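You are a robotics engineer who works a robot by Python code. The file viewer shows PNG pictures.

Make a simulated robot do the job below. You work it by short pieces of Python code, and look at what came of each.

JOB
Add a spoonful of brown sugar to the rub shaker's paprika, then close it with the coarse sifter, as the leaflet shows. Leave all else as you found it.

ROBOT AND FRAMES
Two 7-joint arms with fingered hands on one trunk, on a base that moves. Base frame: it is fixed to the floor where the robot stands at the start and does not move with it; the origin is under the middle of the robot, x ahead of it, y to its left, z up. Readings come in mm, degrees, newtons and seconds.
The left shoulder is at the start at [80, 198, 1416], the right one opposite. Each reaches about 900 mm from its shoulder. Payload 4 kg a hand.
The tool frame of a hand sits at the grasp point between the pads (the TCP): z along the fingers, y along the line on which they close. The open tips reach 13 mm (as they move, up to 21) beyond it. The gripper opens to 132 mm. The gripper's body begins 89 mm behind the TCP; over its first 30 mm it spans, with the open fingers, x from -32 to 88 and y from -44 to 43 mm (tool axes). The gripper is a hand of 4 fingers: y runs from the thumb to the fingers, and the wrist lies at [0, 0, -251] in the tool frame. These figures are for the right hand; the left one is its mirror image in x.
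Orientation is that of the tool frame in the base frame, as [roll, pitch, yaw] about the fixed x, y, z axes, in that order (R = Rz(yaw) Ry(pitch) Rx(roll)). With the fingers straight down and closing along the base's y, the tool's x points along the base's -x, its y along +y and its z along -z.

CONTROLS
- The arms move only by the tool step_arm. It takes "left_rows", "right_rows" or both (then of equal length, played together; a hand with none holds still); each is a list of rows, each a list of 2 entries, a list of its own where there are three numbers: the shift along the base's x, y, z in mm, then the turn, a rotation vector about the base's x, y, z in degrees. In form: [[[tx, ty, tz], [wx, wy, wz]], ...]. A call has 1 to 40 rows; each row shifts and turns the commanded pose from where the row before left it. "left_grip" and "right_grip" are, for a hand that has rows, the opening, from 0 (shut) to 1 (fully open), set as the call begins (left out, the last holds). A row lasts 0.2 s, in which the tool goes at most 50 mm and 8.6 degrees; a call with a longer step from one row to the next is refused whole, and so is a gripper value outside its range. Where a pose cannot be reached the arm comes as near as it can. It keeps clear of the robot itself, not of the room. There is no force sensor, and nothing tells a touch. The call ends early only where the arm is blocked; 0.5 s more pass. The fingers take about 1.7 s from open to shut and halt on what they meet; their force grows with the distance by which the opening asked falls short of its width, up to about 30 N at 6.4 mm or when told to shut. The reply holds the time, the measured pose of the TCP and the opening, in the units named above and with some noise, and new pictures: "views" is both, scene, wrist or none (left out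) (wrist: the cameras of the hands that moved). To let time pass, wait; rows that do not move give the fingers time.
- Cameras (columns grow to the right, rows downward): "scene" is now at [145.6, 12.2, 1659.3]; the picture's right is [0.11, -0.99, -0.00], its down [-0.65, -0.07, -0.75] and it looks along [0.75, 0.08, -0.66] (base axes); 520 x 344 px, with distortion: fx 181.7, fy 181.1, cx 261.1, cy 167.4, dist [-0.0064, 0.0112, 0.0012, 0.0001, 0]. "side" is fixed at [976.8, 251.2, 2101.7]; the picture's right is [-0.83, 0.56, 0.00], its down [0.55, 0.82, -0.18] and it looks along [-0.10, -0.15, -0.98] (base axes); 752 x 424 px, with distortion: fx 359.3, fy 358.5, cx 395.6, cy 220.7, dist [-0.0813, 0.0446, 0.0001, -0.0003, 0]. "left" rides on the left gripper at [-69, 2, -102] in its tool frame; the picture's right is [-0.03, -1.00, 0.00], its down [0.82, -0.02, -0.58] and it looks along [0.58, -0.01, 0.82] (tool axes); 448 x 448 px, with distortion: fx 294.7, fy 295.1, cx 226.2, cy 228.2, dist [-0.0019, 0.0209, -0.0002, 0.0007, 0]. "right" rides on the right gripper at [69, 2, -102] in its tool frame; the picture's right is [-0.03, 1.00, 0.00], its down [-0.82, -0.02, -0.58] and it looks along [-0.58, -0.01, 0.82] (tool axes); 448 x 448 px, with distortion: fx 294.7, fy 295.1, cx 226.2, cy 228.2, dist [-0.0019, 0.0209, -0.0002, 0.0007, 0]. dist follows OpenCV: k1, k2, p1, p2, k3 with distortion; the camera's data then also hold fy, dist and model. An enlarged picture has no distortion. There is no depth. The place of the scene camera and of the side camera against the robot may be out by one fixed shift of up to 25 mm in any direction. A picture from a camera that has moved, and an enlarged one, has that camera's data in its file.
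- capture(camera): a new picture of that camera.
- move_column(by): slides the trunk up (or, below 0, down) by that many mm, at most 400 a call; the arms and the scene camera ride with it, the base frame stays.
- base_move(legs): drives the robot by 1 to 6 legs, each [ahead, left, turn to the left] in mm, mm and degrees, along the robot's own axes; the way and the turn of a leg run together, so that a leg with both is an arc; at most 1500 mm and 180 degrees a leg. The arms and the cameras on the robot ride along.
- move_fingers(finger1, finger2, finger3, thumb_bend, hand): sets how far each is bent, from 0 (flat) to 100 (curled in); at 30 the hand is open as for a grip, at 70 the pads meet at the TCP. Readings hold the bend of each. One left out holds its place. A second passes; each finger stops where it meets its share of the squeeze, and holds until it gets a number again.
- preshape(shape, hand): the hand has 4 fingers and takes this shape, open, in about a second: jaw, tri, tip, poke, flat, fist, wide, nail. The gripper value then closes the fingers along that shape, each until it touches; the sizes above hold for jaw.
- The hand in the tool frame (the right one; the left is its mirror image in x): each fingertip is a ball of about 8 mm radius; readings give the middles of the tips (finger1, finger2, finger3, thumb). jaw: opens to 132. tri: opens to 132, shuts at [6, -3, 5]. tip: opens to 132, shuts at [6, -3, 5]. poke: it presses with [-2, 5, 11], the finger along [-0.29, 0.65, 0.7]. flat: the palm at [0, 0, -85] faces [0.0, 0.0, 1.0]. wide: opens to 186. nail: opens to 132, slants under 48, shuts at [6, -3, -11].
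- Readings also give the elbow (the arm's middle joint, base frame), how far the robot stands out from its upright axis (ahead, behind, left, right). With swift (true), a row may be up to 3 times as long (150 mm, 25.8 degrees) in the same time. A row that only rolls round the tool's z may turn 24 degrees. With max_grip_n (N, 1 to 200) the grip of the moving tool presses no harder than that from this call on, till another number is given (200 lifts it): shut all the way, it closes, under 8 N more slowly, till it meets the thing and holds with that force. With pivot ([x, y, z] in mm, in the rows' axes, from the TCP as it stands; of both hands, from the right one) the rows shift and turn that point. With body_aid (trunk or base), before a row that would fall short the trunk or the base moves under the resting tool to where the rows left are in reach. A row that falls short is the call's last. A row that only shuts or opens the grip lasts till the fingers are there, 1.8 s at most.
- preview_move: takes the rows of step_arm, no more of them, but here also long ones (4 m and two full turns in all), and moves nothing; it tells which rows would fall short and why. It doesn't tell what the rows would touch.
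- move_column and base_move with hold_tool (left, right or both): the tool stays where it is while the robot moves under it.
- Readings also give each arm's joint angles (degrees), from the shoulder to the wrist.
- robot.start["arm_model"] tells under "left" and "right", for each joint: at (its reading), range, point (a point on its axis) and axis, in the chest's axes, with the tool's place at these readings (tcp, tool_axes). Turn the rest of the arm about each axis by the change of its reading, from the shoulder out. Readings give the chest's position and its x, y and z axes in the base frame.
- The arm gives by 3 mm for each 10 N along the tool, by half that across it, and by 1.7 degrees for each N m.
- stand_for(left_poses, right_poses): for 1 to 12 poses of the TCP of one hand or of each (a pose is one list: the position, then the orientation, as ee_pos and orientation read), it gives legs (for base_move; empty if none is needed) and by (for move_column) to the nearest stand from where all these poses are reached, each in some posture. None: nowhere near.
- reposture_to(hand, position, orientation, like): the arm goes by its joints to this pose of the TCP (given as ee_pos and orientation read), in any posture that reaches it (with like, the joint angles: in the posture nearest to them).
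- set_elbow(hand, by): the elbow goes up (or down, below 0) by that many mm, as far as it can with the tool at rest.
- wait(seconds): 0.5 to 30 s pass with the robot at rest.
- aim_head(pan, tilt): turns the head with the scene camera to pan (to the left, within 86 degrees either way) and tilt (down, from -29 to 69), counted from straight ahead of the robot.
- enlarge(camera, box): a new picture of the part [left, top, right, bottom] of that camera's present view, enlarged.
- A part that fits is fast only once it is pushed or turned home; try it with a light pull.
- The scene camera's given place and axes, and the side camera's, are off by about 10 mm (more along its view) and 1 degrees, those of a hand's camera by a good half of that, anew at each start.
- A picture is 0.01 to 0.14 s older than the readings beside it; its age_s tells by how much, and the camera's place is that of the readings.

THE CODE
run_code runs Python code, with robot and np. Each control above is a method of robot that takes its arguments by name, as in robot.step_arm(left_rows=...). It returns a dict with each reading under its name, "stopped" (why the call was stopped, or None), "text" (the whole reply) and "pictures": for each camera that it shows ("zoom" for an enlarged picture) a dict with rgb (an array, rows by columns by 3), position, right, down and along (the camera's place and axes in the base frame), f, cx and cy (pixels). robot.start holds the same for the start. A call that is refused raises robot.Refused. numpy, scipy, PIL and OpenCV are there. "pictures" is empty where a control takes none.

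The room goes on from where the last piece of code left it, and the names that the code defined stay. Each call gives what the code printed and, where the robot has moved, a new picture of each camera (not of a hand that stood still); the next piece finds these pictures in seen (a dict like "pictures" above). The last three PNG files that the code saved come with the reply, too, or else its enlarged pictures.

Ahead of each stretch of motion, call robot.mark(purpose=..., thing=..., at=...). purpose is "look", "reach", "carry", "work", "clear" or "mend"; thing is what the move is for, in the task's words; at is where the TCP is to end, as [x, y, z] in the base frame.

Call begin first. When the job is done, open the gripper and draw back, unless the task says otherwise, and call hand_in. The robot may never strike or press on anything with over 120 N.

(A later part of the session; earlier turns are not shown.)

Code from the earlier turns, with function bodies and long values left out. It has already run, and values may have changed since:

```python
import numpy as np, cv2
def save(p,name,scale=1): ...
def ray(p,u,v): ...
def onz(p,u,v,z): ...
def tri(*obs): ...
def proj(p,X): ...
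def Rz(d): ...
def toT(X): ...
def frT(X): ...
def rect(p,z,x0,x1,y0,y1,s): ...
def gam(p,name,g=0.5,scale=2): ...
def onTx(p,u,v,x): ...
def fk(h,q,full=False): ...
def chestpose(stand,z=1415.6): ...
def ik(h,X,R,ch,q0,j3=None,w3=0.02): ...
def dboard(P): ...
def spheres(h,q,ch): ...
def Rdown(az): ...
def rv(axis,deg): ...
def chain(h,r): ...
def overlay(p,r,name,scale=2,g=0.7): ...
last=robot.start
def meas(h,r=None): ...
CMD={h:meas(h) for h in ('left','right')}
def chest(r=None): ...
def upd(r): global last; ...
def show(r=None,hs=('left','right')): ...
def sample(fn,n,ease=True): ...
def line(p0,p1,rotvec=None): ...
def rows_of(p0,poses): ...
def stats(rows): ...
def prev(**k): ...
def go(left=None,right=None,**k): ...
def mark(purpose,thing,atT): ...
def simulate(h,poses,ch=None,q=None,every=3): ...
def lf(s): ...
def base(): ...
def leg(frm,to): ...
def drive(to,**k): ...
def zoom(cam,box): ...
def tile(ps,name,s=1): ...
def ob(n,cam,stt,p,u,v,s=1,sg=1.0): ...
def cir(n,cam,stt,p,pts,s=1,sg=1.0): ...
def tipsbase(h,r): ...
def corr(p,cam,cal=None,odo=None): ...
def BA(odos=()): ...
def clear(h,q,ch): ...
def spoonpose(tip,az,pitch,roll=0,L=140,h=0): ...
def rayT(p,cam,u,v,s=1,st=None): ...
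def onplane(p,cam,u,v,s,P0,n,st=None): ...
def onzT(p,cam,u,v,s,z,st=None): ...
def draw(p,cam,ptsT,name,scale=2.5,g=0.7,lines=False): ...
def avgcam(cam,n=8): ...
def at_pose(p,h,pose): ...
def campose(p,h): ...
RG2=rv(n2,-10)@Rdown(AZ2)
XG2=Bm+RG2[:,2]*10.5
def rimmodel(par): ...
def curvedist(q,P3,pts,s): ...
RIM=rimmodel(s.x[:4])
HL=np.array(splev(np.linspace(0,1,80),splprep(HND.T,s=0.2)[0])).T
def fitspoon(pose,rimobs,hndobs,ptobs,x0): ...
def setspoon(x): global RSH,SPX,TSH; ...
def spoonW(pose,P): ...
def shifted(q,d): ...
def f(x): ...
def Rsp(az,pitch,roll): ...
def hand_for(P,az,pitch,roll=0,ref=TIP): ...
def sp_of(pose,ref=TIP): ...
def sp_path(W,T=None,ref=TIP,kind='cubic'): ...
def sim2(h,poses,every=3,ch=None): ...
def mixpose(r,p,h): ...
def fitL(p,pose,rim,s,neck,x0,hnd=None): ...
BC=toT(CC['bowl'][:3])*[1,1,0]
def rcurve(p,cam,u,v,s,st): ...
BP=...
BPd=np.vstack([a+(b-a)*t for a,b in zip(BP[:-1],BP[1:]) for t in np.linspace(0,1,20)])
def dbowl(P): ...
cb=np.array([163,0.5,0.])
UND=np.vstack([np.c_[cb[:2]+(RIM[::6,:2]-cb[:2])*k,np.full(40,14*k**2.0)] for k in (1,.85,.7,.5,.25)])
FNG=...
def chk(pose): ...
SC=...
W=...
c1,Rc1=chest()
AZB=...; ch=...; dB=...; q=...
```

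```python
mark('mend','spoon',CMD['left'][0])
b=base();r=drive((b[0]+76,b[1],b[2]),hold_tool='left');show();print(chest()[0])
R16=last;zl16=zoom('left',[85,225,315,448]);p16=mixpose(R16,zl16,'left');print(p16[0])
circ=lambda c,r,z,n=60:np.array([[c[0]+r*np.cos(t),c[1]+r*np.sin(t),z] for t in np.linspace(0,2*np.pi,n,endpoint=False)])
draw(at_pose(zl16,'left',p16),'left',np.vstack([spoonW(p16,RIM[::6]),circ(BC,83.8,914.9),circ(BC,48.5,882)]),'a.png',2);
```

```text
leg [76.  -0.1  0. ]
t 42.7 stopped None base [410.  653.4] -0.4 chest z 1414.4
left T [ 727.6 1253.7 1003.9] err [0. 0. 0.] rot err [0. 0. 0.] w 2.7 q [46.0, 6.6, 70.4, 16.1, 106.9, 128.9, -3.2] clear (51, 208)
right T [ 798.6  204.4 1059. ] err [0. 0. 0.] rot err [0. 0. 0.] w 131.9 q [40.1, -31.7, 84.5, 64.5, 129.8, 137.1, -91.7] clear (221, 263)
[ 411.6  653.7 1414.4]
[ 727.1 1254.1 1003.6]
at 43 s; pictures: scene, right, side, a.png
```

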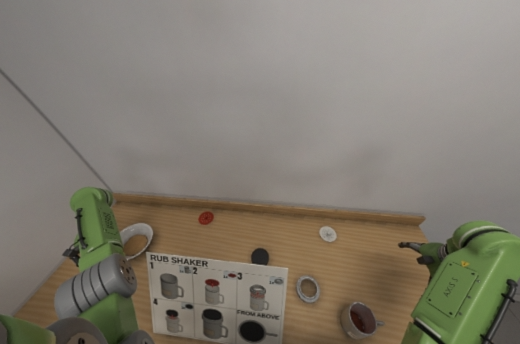

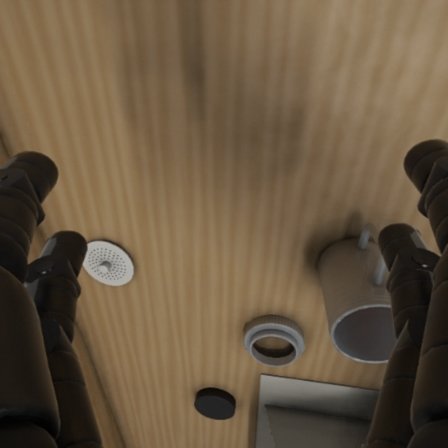

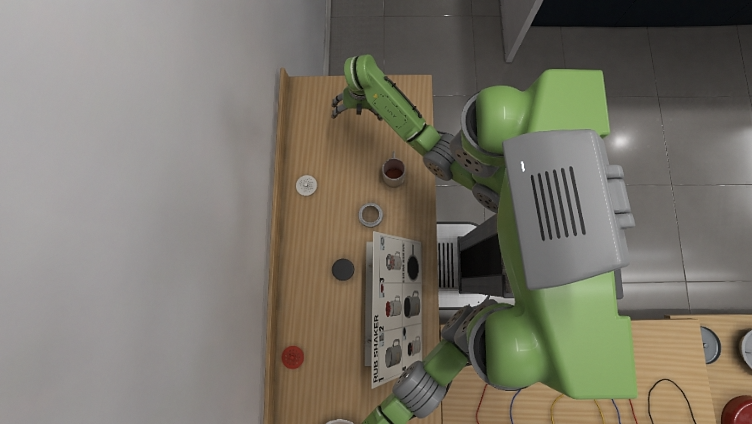

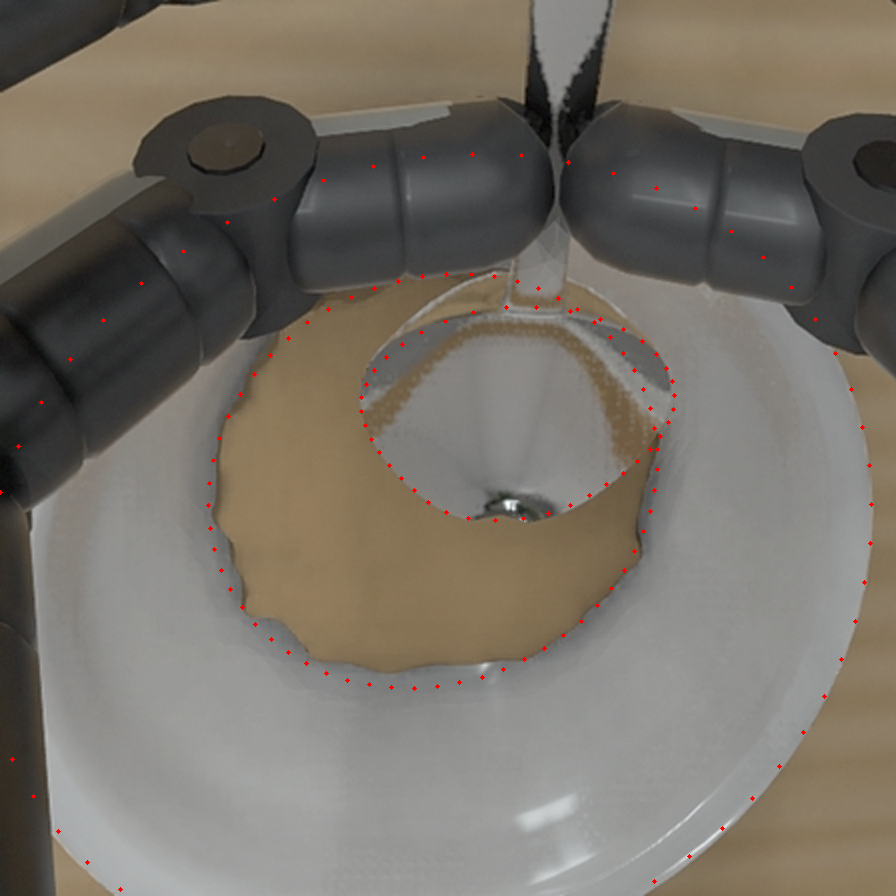

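```python
AZB=10;dB=np.array([np.cos(np.radians(AZB)),np.sin(np.radians(AZB)),0])
def sw(r_,z,p): return np.r_[BC+r_*dB+[0,0,z],AZB,p,0]
W=[sp_of(CMD['left']),sw(-24,915,42),sw(-20,889,44)]
pl=sample(sp_path(W,T=[0,1.2,2],kind='pchip'),10)
full=pl+[hand_for(sw(*s_)[:3],*sw(*s_)[3:]) for s_ in SC[1:]]
sim2('left',full,3,chest())
t=robot.preview_move(left_rows=rows_of(CMD['left'],full))['text'];print(t[:200])
if 'every row is in reach' in t:
    mark('work','brown sugar',hand_for(sw(*SC[-1])[:3],*sw(*SC[-1])[3:])[0])
    go(left=pl);show(hs=('left',))
    R17=last;zl17=zoom('left',[60,180,370,448]);p17=mixpose(R17,zl17,'left');print(p17[0]-CMD['left'][0],sp_of(p17),sp_of(CMD['left']))
    draw(at_pose(zl17,'left',p17),'left',np.vstack([spoonW(p17,RIM[::6]),circ(BC,83.8,914.9),circ(BC,48.5,882)]),'a.png',2.5);
```

```text
0 [ 728.4 1252.6 1003.3] [ 46.   13.4  41.5  49.5  89.5 150.6 -24.2] 0.0 (20, 206) 12 33
3 [ 739.1 1241.2  992.6] [ 46.6  26.2  32.7  38.3  84.3 162.  -25.3] 0.0 (35, 180) 35 54
6 [ 748.4 1238.7  972.2] [ 46.1  35.9  22.8  30.8  93.5 153.6 -12.6] 0.0 (41, 161) 33 69
9 [ 751.3 1239.5  959.1] [ 45.7  39.8  18.8  26.8  99.8 146.1  -4.6] 0.0 (44, 155) 32 73
12 [ 771.1 1243.   925.7] [ 46.6  35.9  20.6  28.6 116.  131.6   7.2] 0.0 (34, 169) 24 62
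15 [ 799.8 1248.1  915.8] [ 48.6  25.2  29.   37.  130.6 122.   12.1] 0.0 (28, 200) 21 41
18 [ 805.8 1249.1  922.2] [ 54.1   7.2  41.4  49.4 148.6 111.5  13.5] 0.0 (41, 255) 35 50
19 [ 801.3 1248.3  938.4] [ 55.6   3.5  44.8  52.8 150.1 112.9  11.7] 0.0 (50, 261) 43 59
every row is in reach
left fingertips at the last pose, as now bent (base frame): [[1336.0, 597.0, 945.0], [1369.0, 585.0, 952.0], [1374.0, 600.0, 952.0], [1342.0, 615.0, 945.0]]
t 45.0 stopped None base [409.9 653.3] -0.4 chest z 1400.4
left T [ 751.5 1240.7  957.5] err [ 0.2  1.2 -1.6] rot err [-0.   0.1  0. ] w 2.7 q [45.9, 38.2, 32.8, 10.7, 105.9, 138.8, 2.2] clear (58, 156)
[-0.2  0.9 -1.9] [ 836.2 1255.   887.    10.    44.1   -0. ] [ 836.5 1254.   889.    10.    44.     0. ]
at 45 s; pictures: scene, left, side, a.png
```

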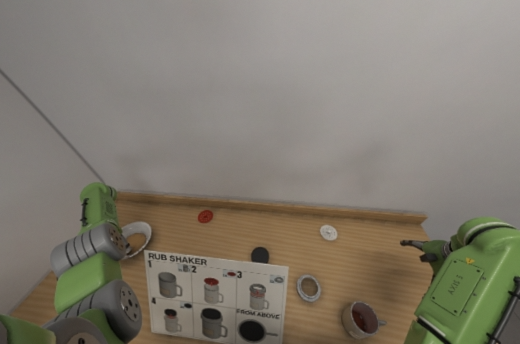

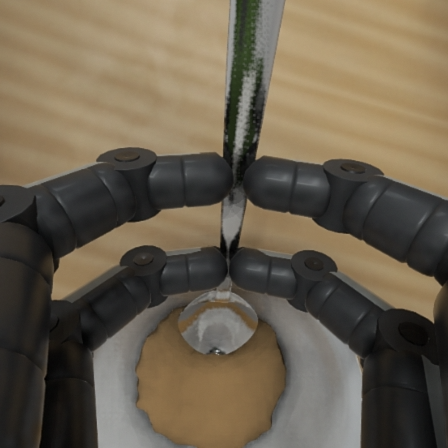

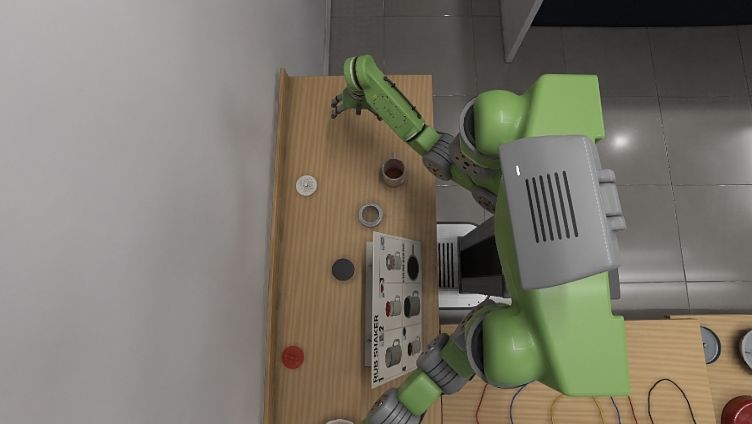

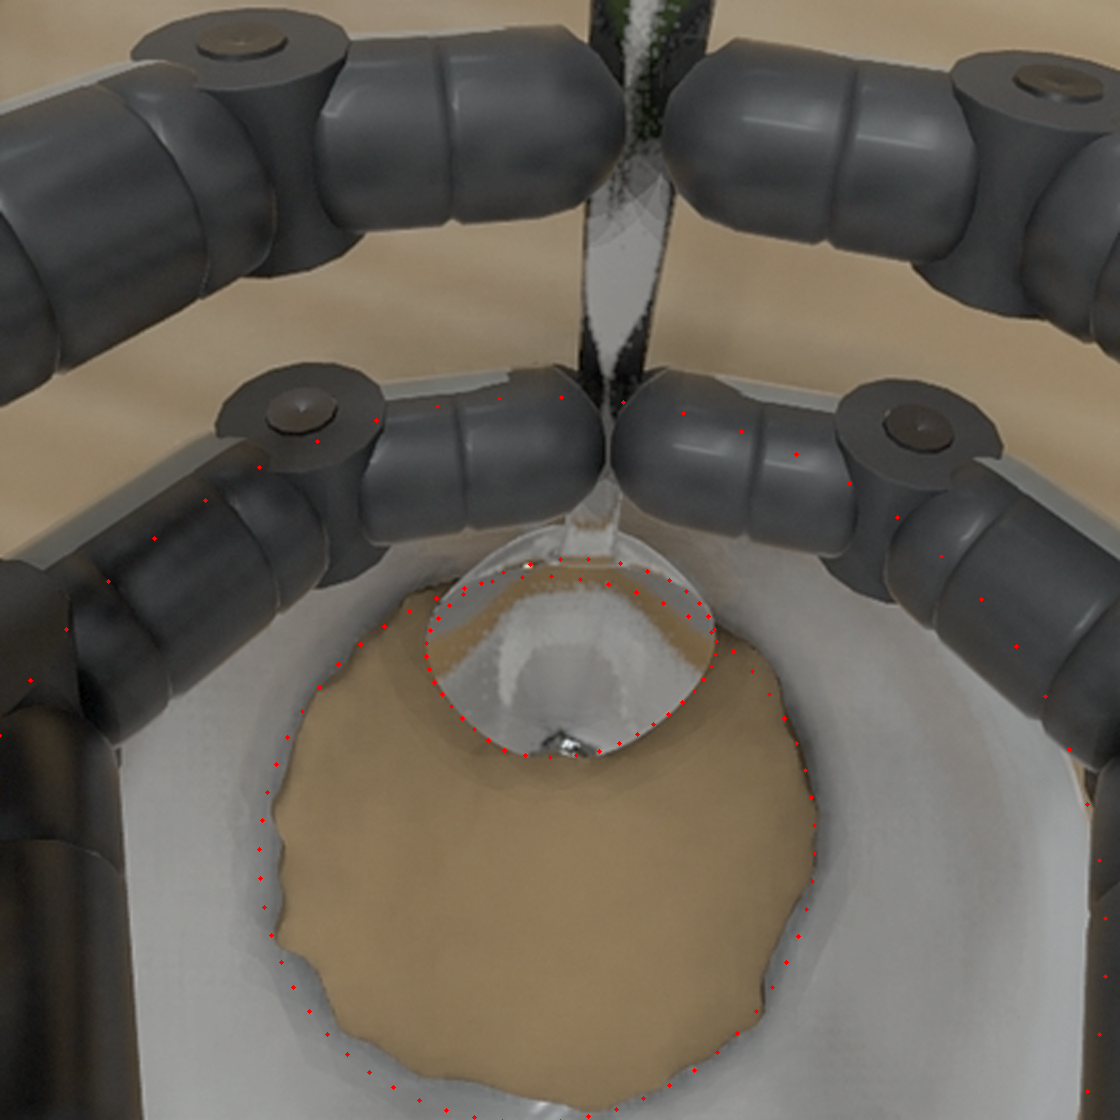

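```python
CMD['left']=(CMD['left'][0]+[0,0.8,-1.6],CMD['left'][1])
W=[sp_of(CMD['left']),sw(-15,879,43),sw(-6,872.5,40),sw(10,871,35)]
pl=sample(sp_path(W,kind='pchip'),12)
go(left=pl);show(hs=('left',))
R18=last;zl18=zoom('left',[90,220,340,448]);p18=mixpose(R18,zl18,'left');print(p18[0]-CMD['left'][0],sp_of(p18),last['left_fingertips'])
draw(at_pose(zl18,'left',p18),'left',np.vstack([spoonW(p18,RIM[::6]),circ(BC,83.8,914.9),circ(BC,48.5,882)]),'a.png',2.5);
```

```text
t 47.4 stopped None base [409.9 653.3] -0.4 chest z 1395.4
left T [ 770.9 1242.   927.7] err [-0.2 -1.   1. ] rot err [-0.3  0.1 -0. ] w 2.7 q [46.6, 32.6, 30.9, 23.0, 114.3, 134.2, 5.0] clear (31, 169)
[-0.3 -0.7  1.4] [ 865.7 1258.2  872.1    9.8   35.1   -0.4] [[-18.0, 8.8, -11.0], [18.0, 9.0, -10.9], [18.0, -7.1, -10.8], [-18.5, -9.9, -11.0]]
at 48 s; pictures: scene, left, side, a.png
```

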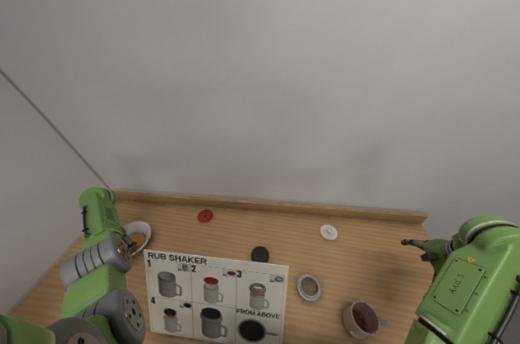

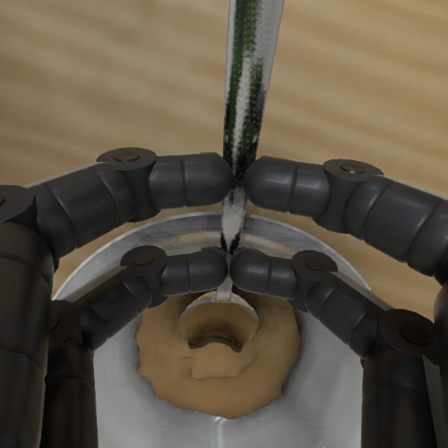

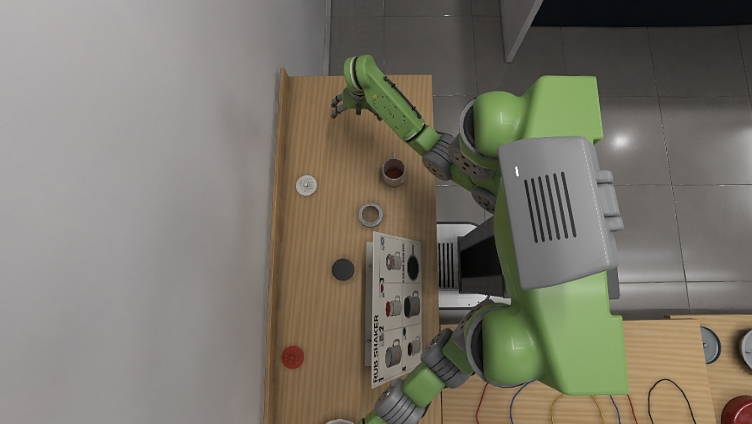

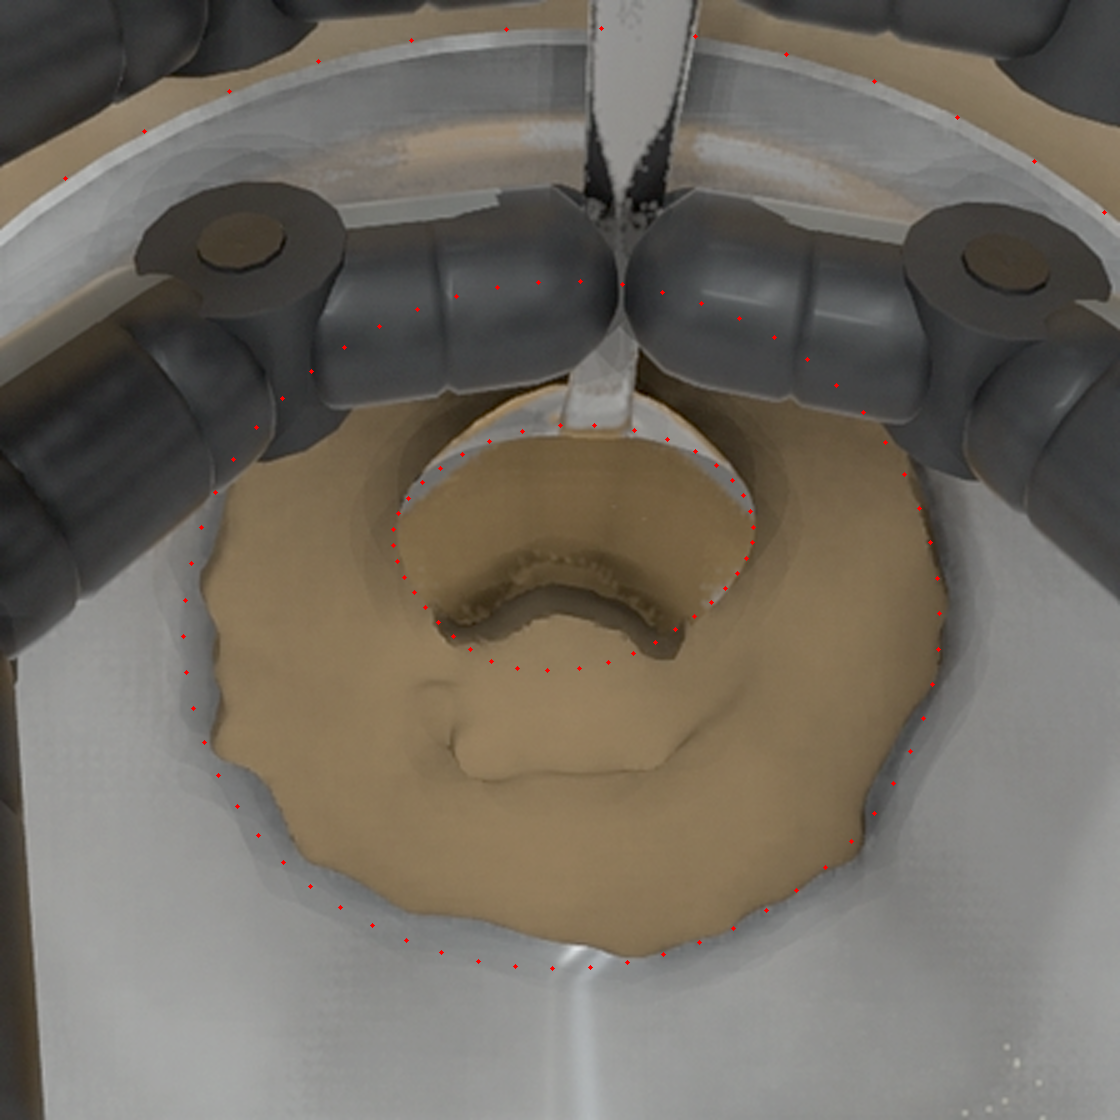

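```python
W=[sp_of(CMD['left']),sw(20,869,32),sw(30,869.5,29),sw(41,874.5,25.5)]
pl=sample(sp_path(W,kind='pchip'),10)
print(np.array([chk(p) for p in pl[1::2]]))
go(left=pl);show(hs=('left',))
R19=last;zl19=zoom('left',[90,200,340,430]);p19=mixpose(R19,zl19,'left');print(p19[0]-CMD['left'][0],sp_of(p19),last['left_fingertips'])
draw(at_pose(zl19,'left',p19),'left',np.vstack([spoonW(p19,RIM[::6]),circ(BC,83.8,914.9),circ(BC,48.5,882)]),'a.png',2.5);
zs19=zoom('scene',[105,210,170,265]);gam(zs19,'b.png',0.8,2)
```

```text
[[ 2.8 10.2  6.4]
 [ 1.4  8.   5.4]
 [ 1.3  6.3  4.5]
 [ 1.6  6.6  3.1]
 [ 1.5  7.2  3.4]]
t 53.3 stopped None base [409.9 653.3] -0.4 chest z 1395.4
left T [ 793.3 1246.6  913.6] err [-0.6 -0.4  0.1] rot err [ 0.2  0.4 -0. ] w 2.8 q [47.5, 28.0, 30.2, 32.6, 123.8, 127.8, 9.1] clear (21, 184)
[-0.7 -0.2 -0. ] [ 895.6 1264.7  873.9   10.2   25.8    0.3] [[-18.0, 8.8, -11.0], [18.0, 9.0, -10.9], [18.0, -7.1, -10.8], [-18.5, -9.9, -11.0]]
at 55 s; pictures: scene, left, side, a.png, b.png
```

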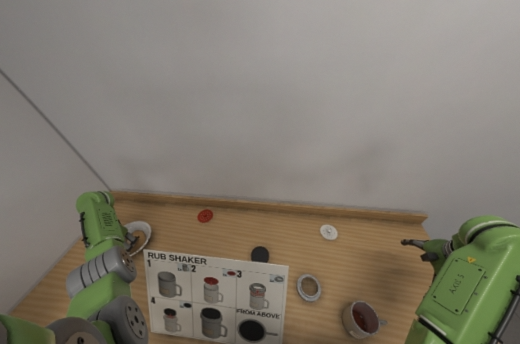

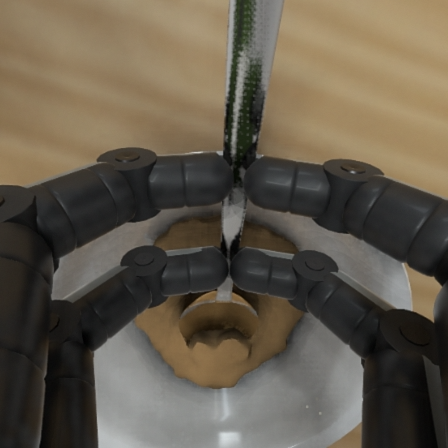

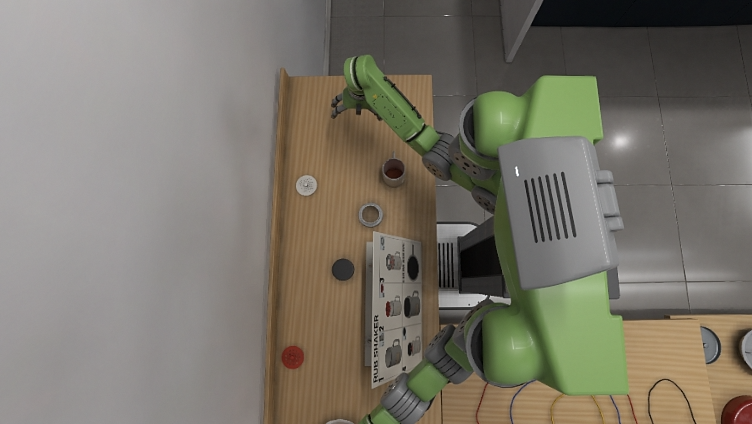

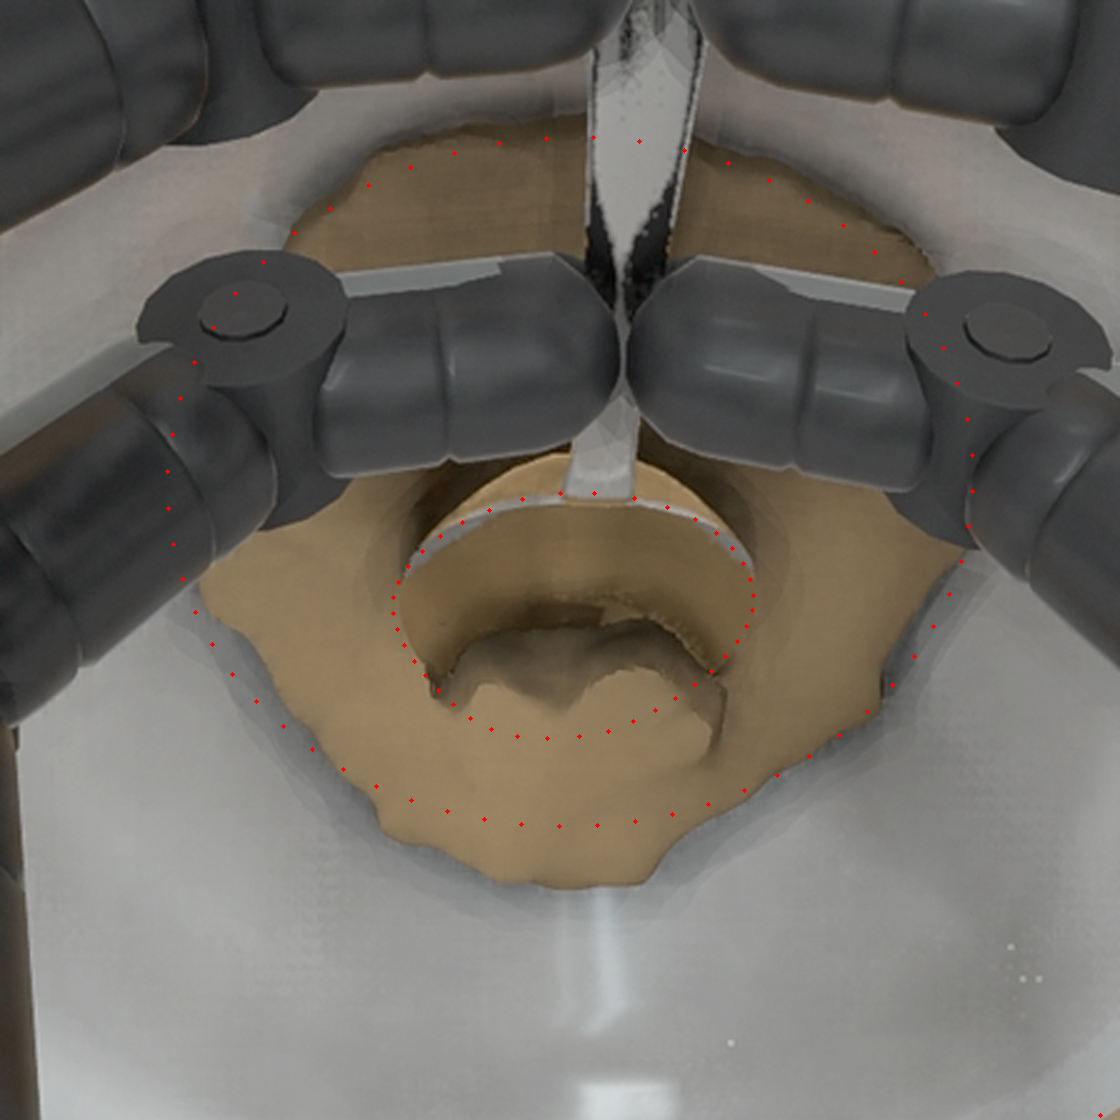

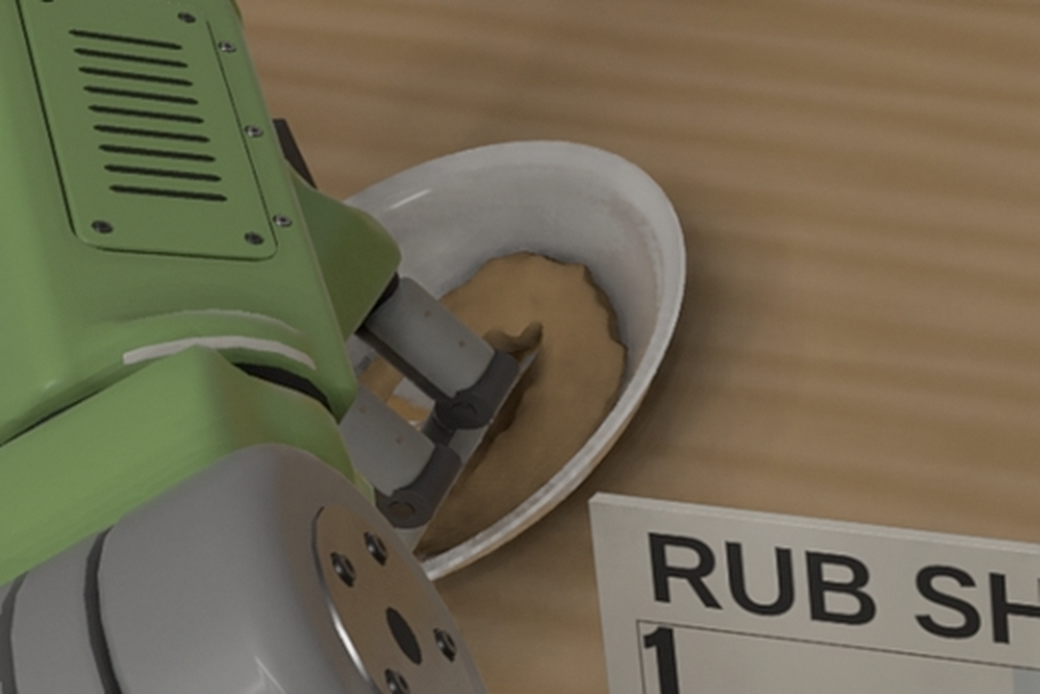

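```python
W=[sp_of(CMD['left']),sw(50.5,884,20),sw(58,896,14),sw(62.5,909.5,7.5),sw(60,926,0),sw(50,946,-4)]
pl=sample(sp_path(W,kind='pchip'),18)
print(np.array([chk(p) for p in pl[1::2]]));sim2('left',pl,4)
go(left=pl);show(hs=('left',))
R20=last;zl20=zoom('left',[160,270,280,380]);p20=mixpose(R20,zl20,'left');print(p20[0]-CMD['left'][0],sp_of(p20),last['left_fingertips'])
draw(at_pose(zl20,'left',p20),'left',np.vstack([spoonW(p20,RIM[::6])]),'a.png',2);
zs20=zoom('scene',[105,205,170,260]);gam(zs20,'b.png',0.8,2)
```

```text
[[ 1.8  7.   3. ]
 [ 1.6  6.4  2.2]
 [ 2.1  5.2  2.2]
 [ 3.1  3.5  2.6]
 [ 6.9  1.4  2.2]
 [14.4 -0.9  0.1]
 [23.9  1.5  1.9]
 [35.5  7.9  6.7]
 [40.2 11.3  9.2]]
0 [ 794.3 1247.1  913.4] [ 47.7  28.5  27.6  35.6 123.5 128.9   8. ] 0.0 (20, 186) 14 37
4 [ 801.9 1248.4  912.9] [ 49.2  21.9  32.6  40.6 130.3 125.    9.5] 0.0 (23, 209) 17 32
8 [ 808.  1249.5  914.1] [ 51.6  13.9  38.2  46.2 139.5 119.2  11.4] 0.0 (28, 241) 24 35
12 [ 806.1 1249.2  916.4] [ 54.9   5.2  43.6  51.6 149.5 112.7  12.3] 0.0 (37, 256) 32 46
16 [ 797.8 1247.7  927.8] [ 57.2   0.3  47.2  55.2 152.7 112.4  10.8] 0.0 (48, 267) 41 57
17 [ 797.2 1247.6  928.6] [ 57.3   0.1  47.3  55.3 152.8 112.6  10.7] 0.0 (48, 267) 42 58
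t 62.0 stopped None base [409.9 653.3] -0.4 chest z 1395.4
left T [ 797.5 1246.   929. ] err [ 0.4 -1.6  0.4] rot err [-0.   0.3 -0.1] w 3.2 q [57.1, 3.8, 38.2, 63.2, 150.6, 116.3, 9.3] clear (44, 267)
[-0.1 -0.9 -0.2] [ 905.5 1265.2  945.1    9.9   -3.7   -0.1] [[-17.8, 9.1, -11.6], [18.0, 9.0, -10.9], [18.0, -7.1, -10.8], [-18.2, -10.0, -11.4]]
at 62 s; pictures: scene, left, side, a.png, b.png
```

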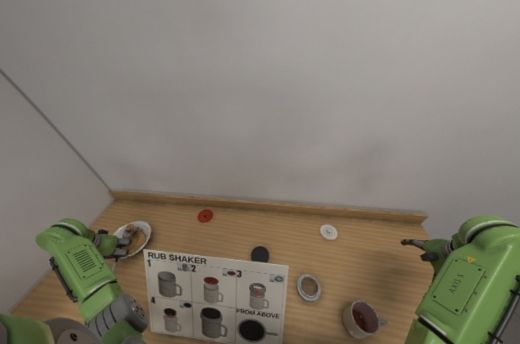

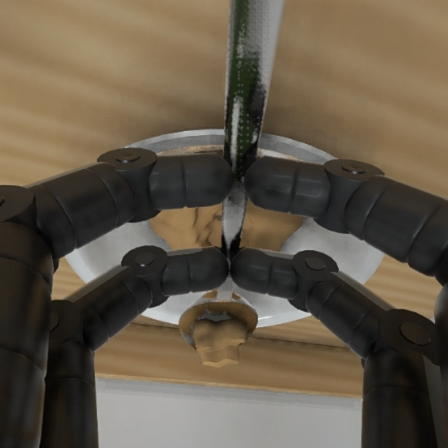

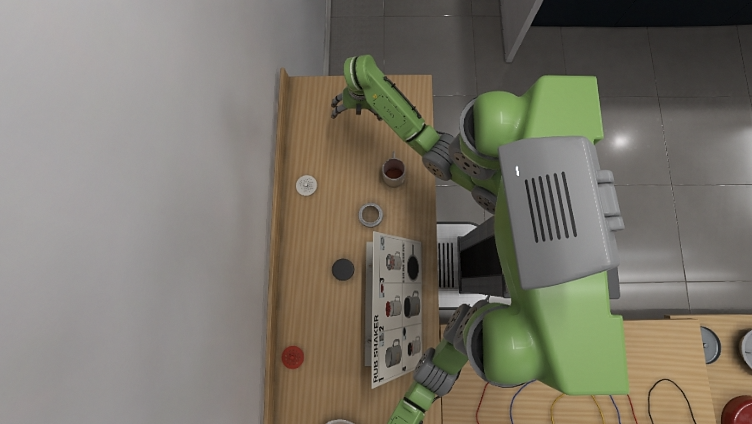

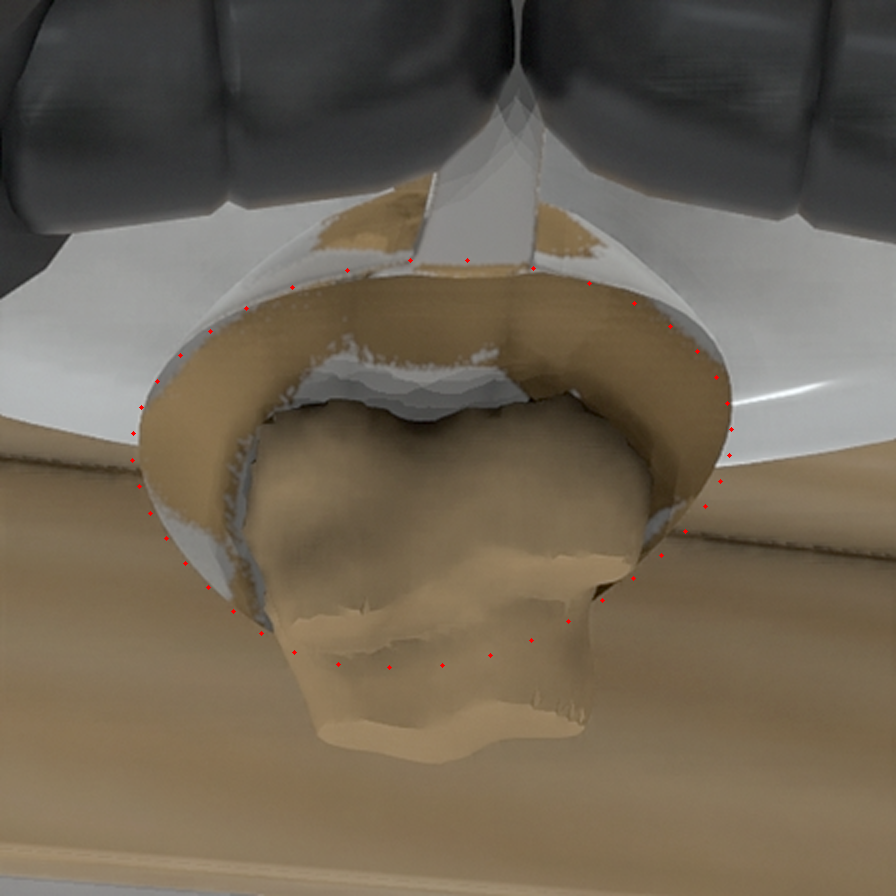

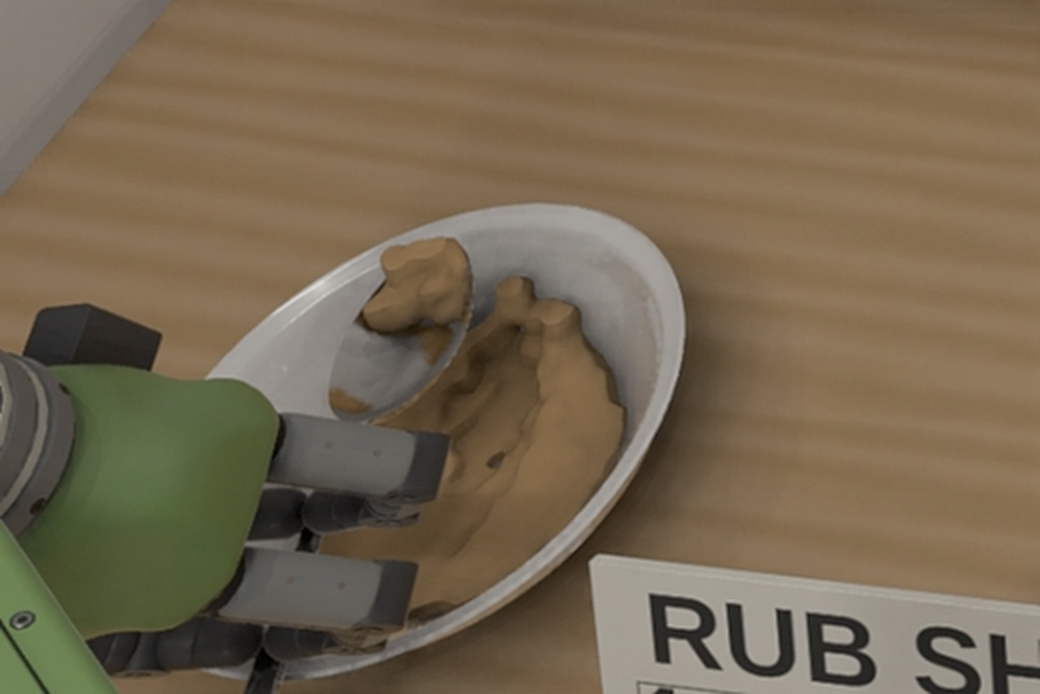

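```python
ql=corr(at_pose(zl20,'left',p20),'left');qs=corr(zs20,'scene')
def toS(X,pose=p20): return RSH.T@(pose[1].T@(np.array(X)-pose[0])-TSH)
draw(zs20,'scene',spoonW(p20,RIM[::6]),'a.png',2.5)
for a,b in [((322,737),(386,252)),((583,728),(437,248)),((440,760),(420,243)),((632,565),(440,285)),((300,625),(372,308))]:
    X,e=tri((ql,a[0]/2,a[1]/2),(qs,b[0]/2,b[1]/2));print(toS(toT(X)),e)
zs20b=zoom('scene',[118,218,150,246]);gam(zs20b,'b.png',0.8,2)
zl20b=zoom('left',[130,120,340,330]);gam(zl20b,'c.png',0.8,2)
```

```text
[184.7  -1.1  30.9] [6.4, 6.4]
[201.6  10.9  13.9] [6.7, 6.7]
[195.9   3.3  23. ] [0.7, 0.7]
[194.5  13.7   2.2] [7.8, 7.8]
[165.2  -3.8  30.2] [5.6, 5.6]
at 62 s; pictures: a.png, b.png, c.png
```

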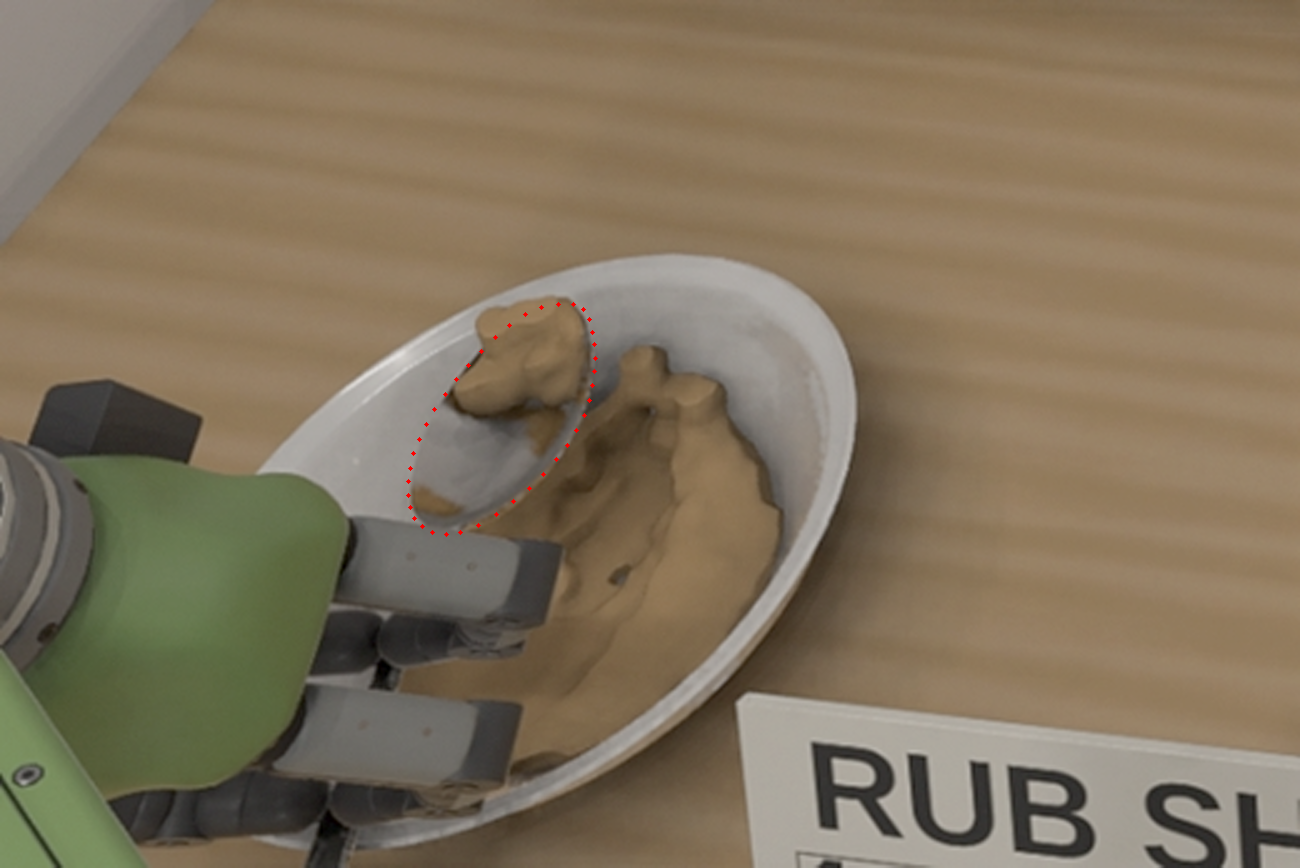

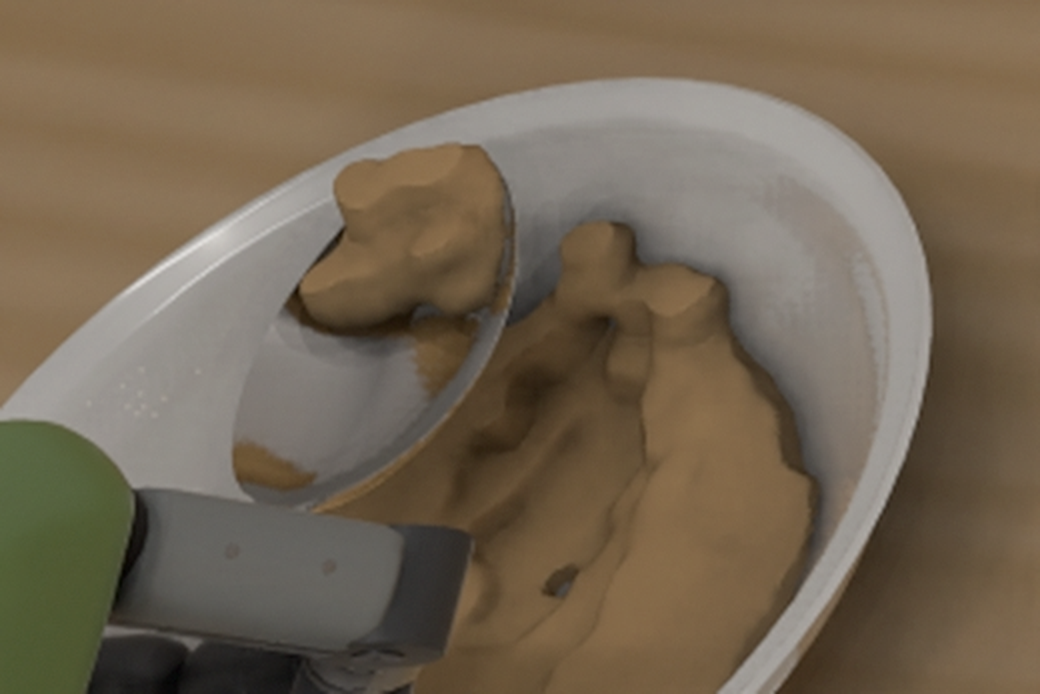

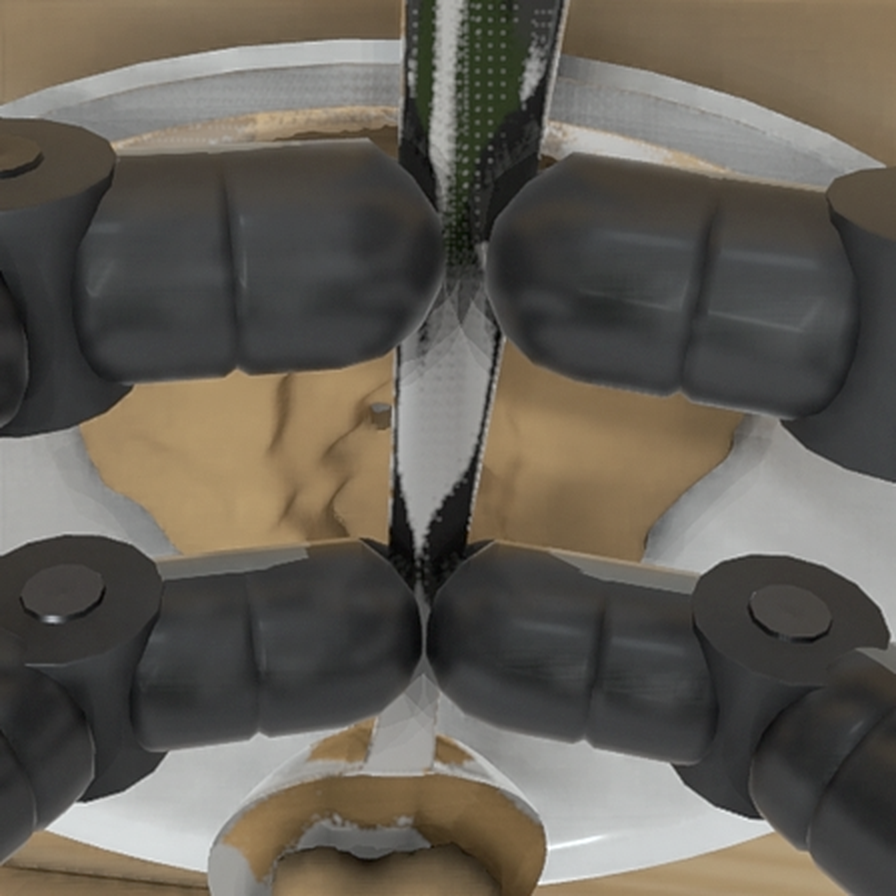

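```python
X,e=tri((corr(at_pose(zl20b,'left',p20),'left'),378/2,415/2),(corr(zs20b,'scene'),560/2,585/2));print('hole',toT(X),e)
BP=np.array([(0,865.5),(32,866),(41,869.5),(48,874.5),(54.5,881),(62,890.5),(67.5,900.5),(72.5,908.5),(77,913.5),(84,915.5),(84,913)])
BPd=np.vstack([a+(b-a)*t for a,b in zip(BP[:-1],BP[1:]) for t in np.linspace(0,1,20)])
def sw2(r_,lat,z,p,az): return np.r_[BC+r_*dB+lat*np.array([-dB[1],dB[0],0])+[0,0,z],az,p,0]
S2=[(20,6,925,12,12),(-8,10,895,32,16),(-13,12,878,40,18),(-2,14,869,37,18),(14,17,867.3,32,18),(29,18,868.3,28.5,18),(40,18,873.5,26,18),(50,19,884,20.5,18),(58.5,20,896,15,18),(64,20,909,9,18),(62,18,927,1.5,16),(50,12,950,-6,12)]
q=np.array(last['left_joint angles'])
for s_ in S2:
    w=sw2(*s_);P=hand_for(w[:3],*w[3:]);q,e=ik('left',*P,chest(),q);print(s_,np.array(chk(P)),q[:4],round(e,1),clear('left',q,chest())[0])
```

```text
hole [ 863.7 1255.8  872. ] [0.4, 0.4]
(20, 6, 925, 12, 12) [41.  28.  25.2] [54.   8.2 43.7 51.7] 0.0 40
(-8, 10, 895, 32, 16) [15.7 21.4 23.3] [49.5 25.4 31.4 39.4] 0.0 29
(-13, 12, 878, 40, 18) [ 8.4 14.7 16.8] [47.8 38.7 20.4 28.4] 0.0 40
(-2, 14, 869, 37, 18) [3.3 9.3 5.8] [48.1 38.1 20.3 28.3] 0.0 37
(14, 17, 867.3, 32, 18) [1.2 6.4 2. ] [48.6 35.  22.5 30.5] 0.0 33
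(29, 18, 868.3, 28.5, 18) [1.3 5.8 1.2] [48.6 33.9 23.3 31.3] 0.0 31
(40, 18, 873.5, 26, 18) [1.5 8.7 4.5] [48.5 32.8 24.4 32.4] 0.0 30
(50, 19, 884, 20.5, 18) [2.6 8.3 4.8] [49.4 26.9 29.  37. ] 0.0 27
(58.5, 20, 896, 15, 18) [2.8 7.8 6.5] [50.4 21.6 33.1 41.1] 0.0 29
(64, 20, 909, 9, 18) [4.9 5.7 7.7] [51.6 15.5 37.3 45.3] 0.0 30
(62, 18, 927, 1.5, 16) [18.3  4.4  6.6] [54.3  7.6 42.4 50.4] 0.0 37
(50, 12, 950, -6, 12) [44.1 10.9  9.1] [58.4 -0.  47.3 55.3] 0.0 53
at 62 s; pictures: none, as the robot has not moved
```

```python
mark('work','brown sugar',hand_for(sw2(*S2[-1])[:3],*sw2(*S2[-1])[3:])[0])
W=[sp_of(CMD['left'])]+[sw2(*s_) for s_ in S2[:6]]
pl=sample(sp_path(W,T=[0,3.5,7.5,10.5,13.5,17,20],kind='pchip'),22)
print(np.array([chk(p) for p in pl]).min(0),stats(rows_of(CMD['left'],pl)))
go(left=pl);show(hs=('left',))
R21=last;zl21=zoom('left',[90,200,340,430]);p21=mixpose(R21,zl21,'left');print(p21[0]-CMD['left'][0],sp_of(p21),last['left_fingertips'])
draw(at_pose(zl21,'left',p21),'left',np.vstack([spoonW(p21,RIM[::6]),circ(BC,83.8,914.9)]),'a.png',2.5);
```

```text
[1.1 5.8 0.8] (22, np.float64(9.3), np.float64(5.9))
t 66.7 stopped None base [409.9 653.3] -0.4 chest z 1395.4
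left T [ 784.5 1247.6  914. ] err [ 0.  -1.6  1.3] rot err [ 0.2  0.2 -0.2] w 2.8 q [48.4, 33.8, 21.7, 34.1, 120.9, 132.2, 12.9] clear (28, 183)
[-0.4 -0.9  0.6] [ 881.2 1279.2  868.7   18.    28.6    0.3] [[-17.7, 8.0, -10.7], [17.6, 8.8, -11.8], [18.0, -7.1, -10.8], [-18.4, -10.0, -11.5]]
at 67 s; pictures: scene, left, side, a.png
```

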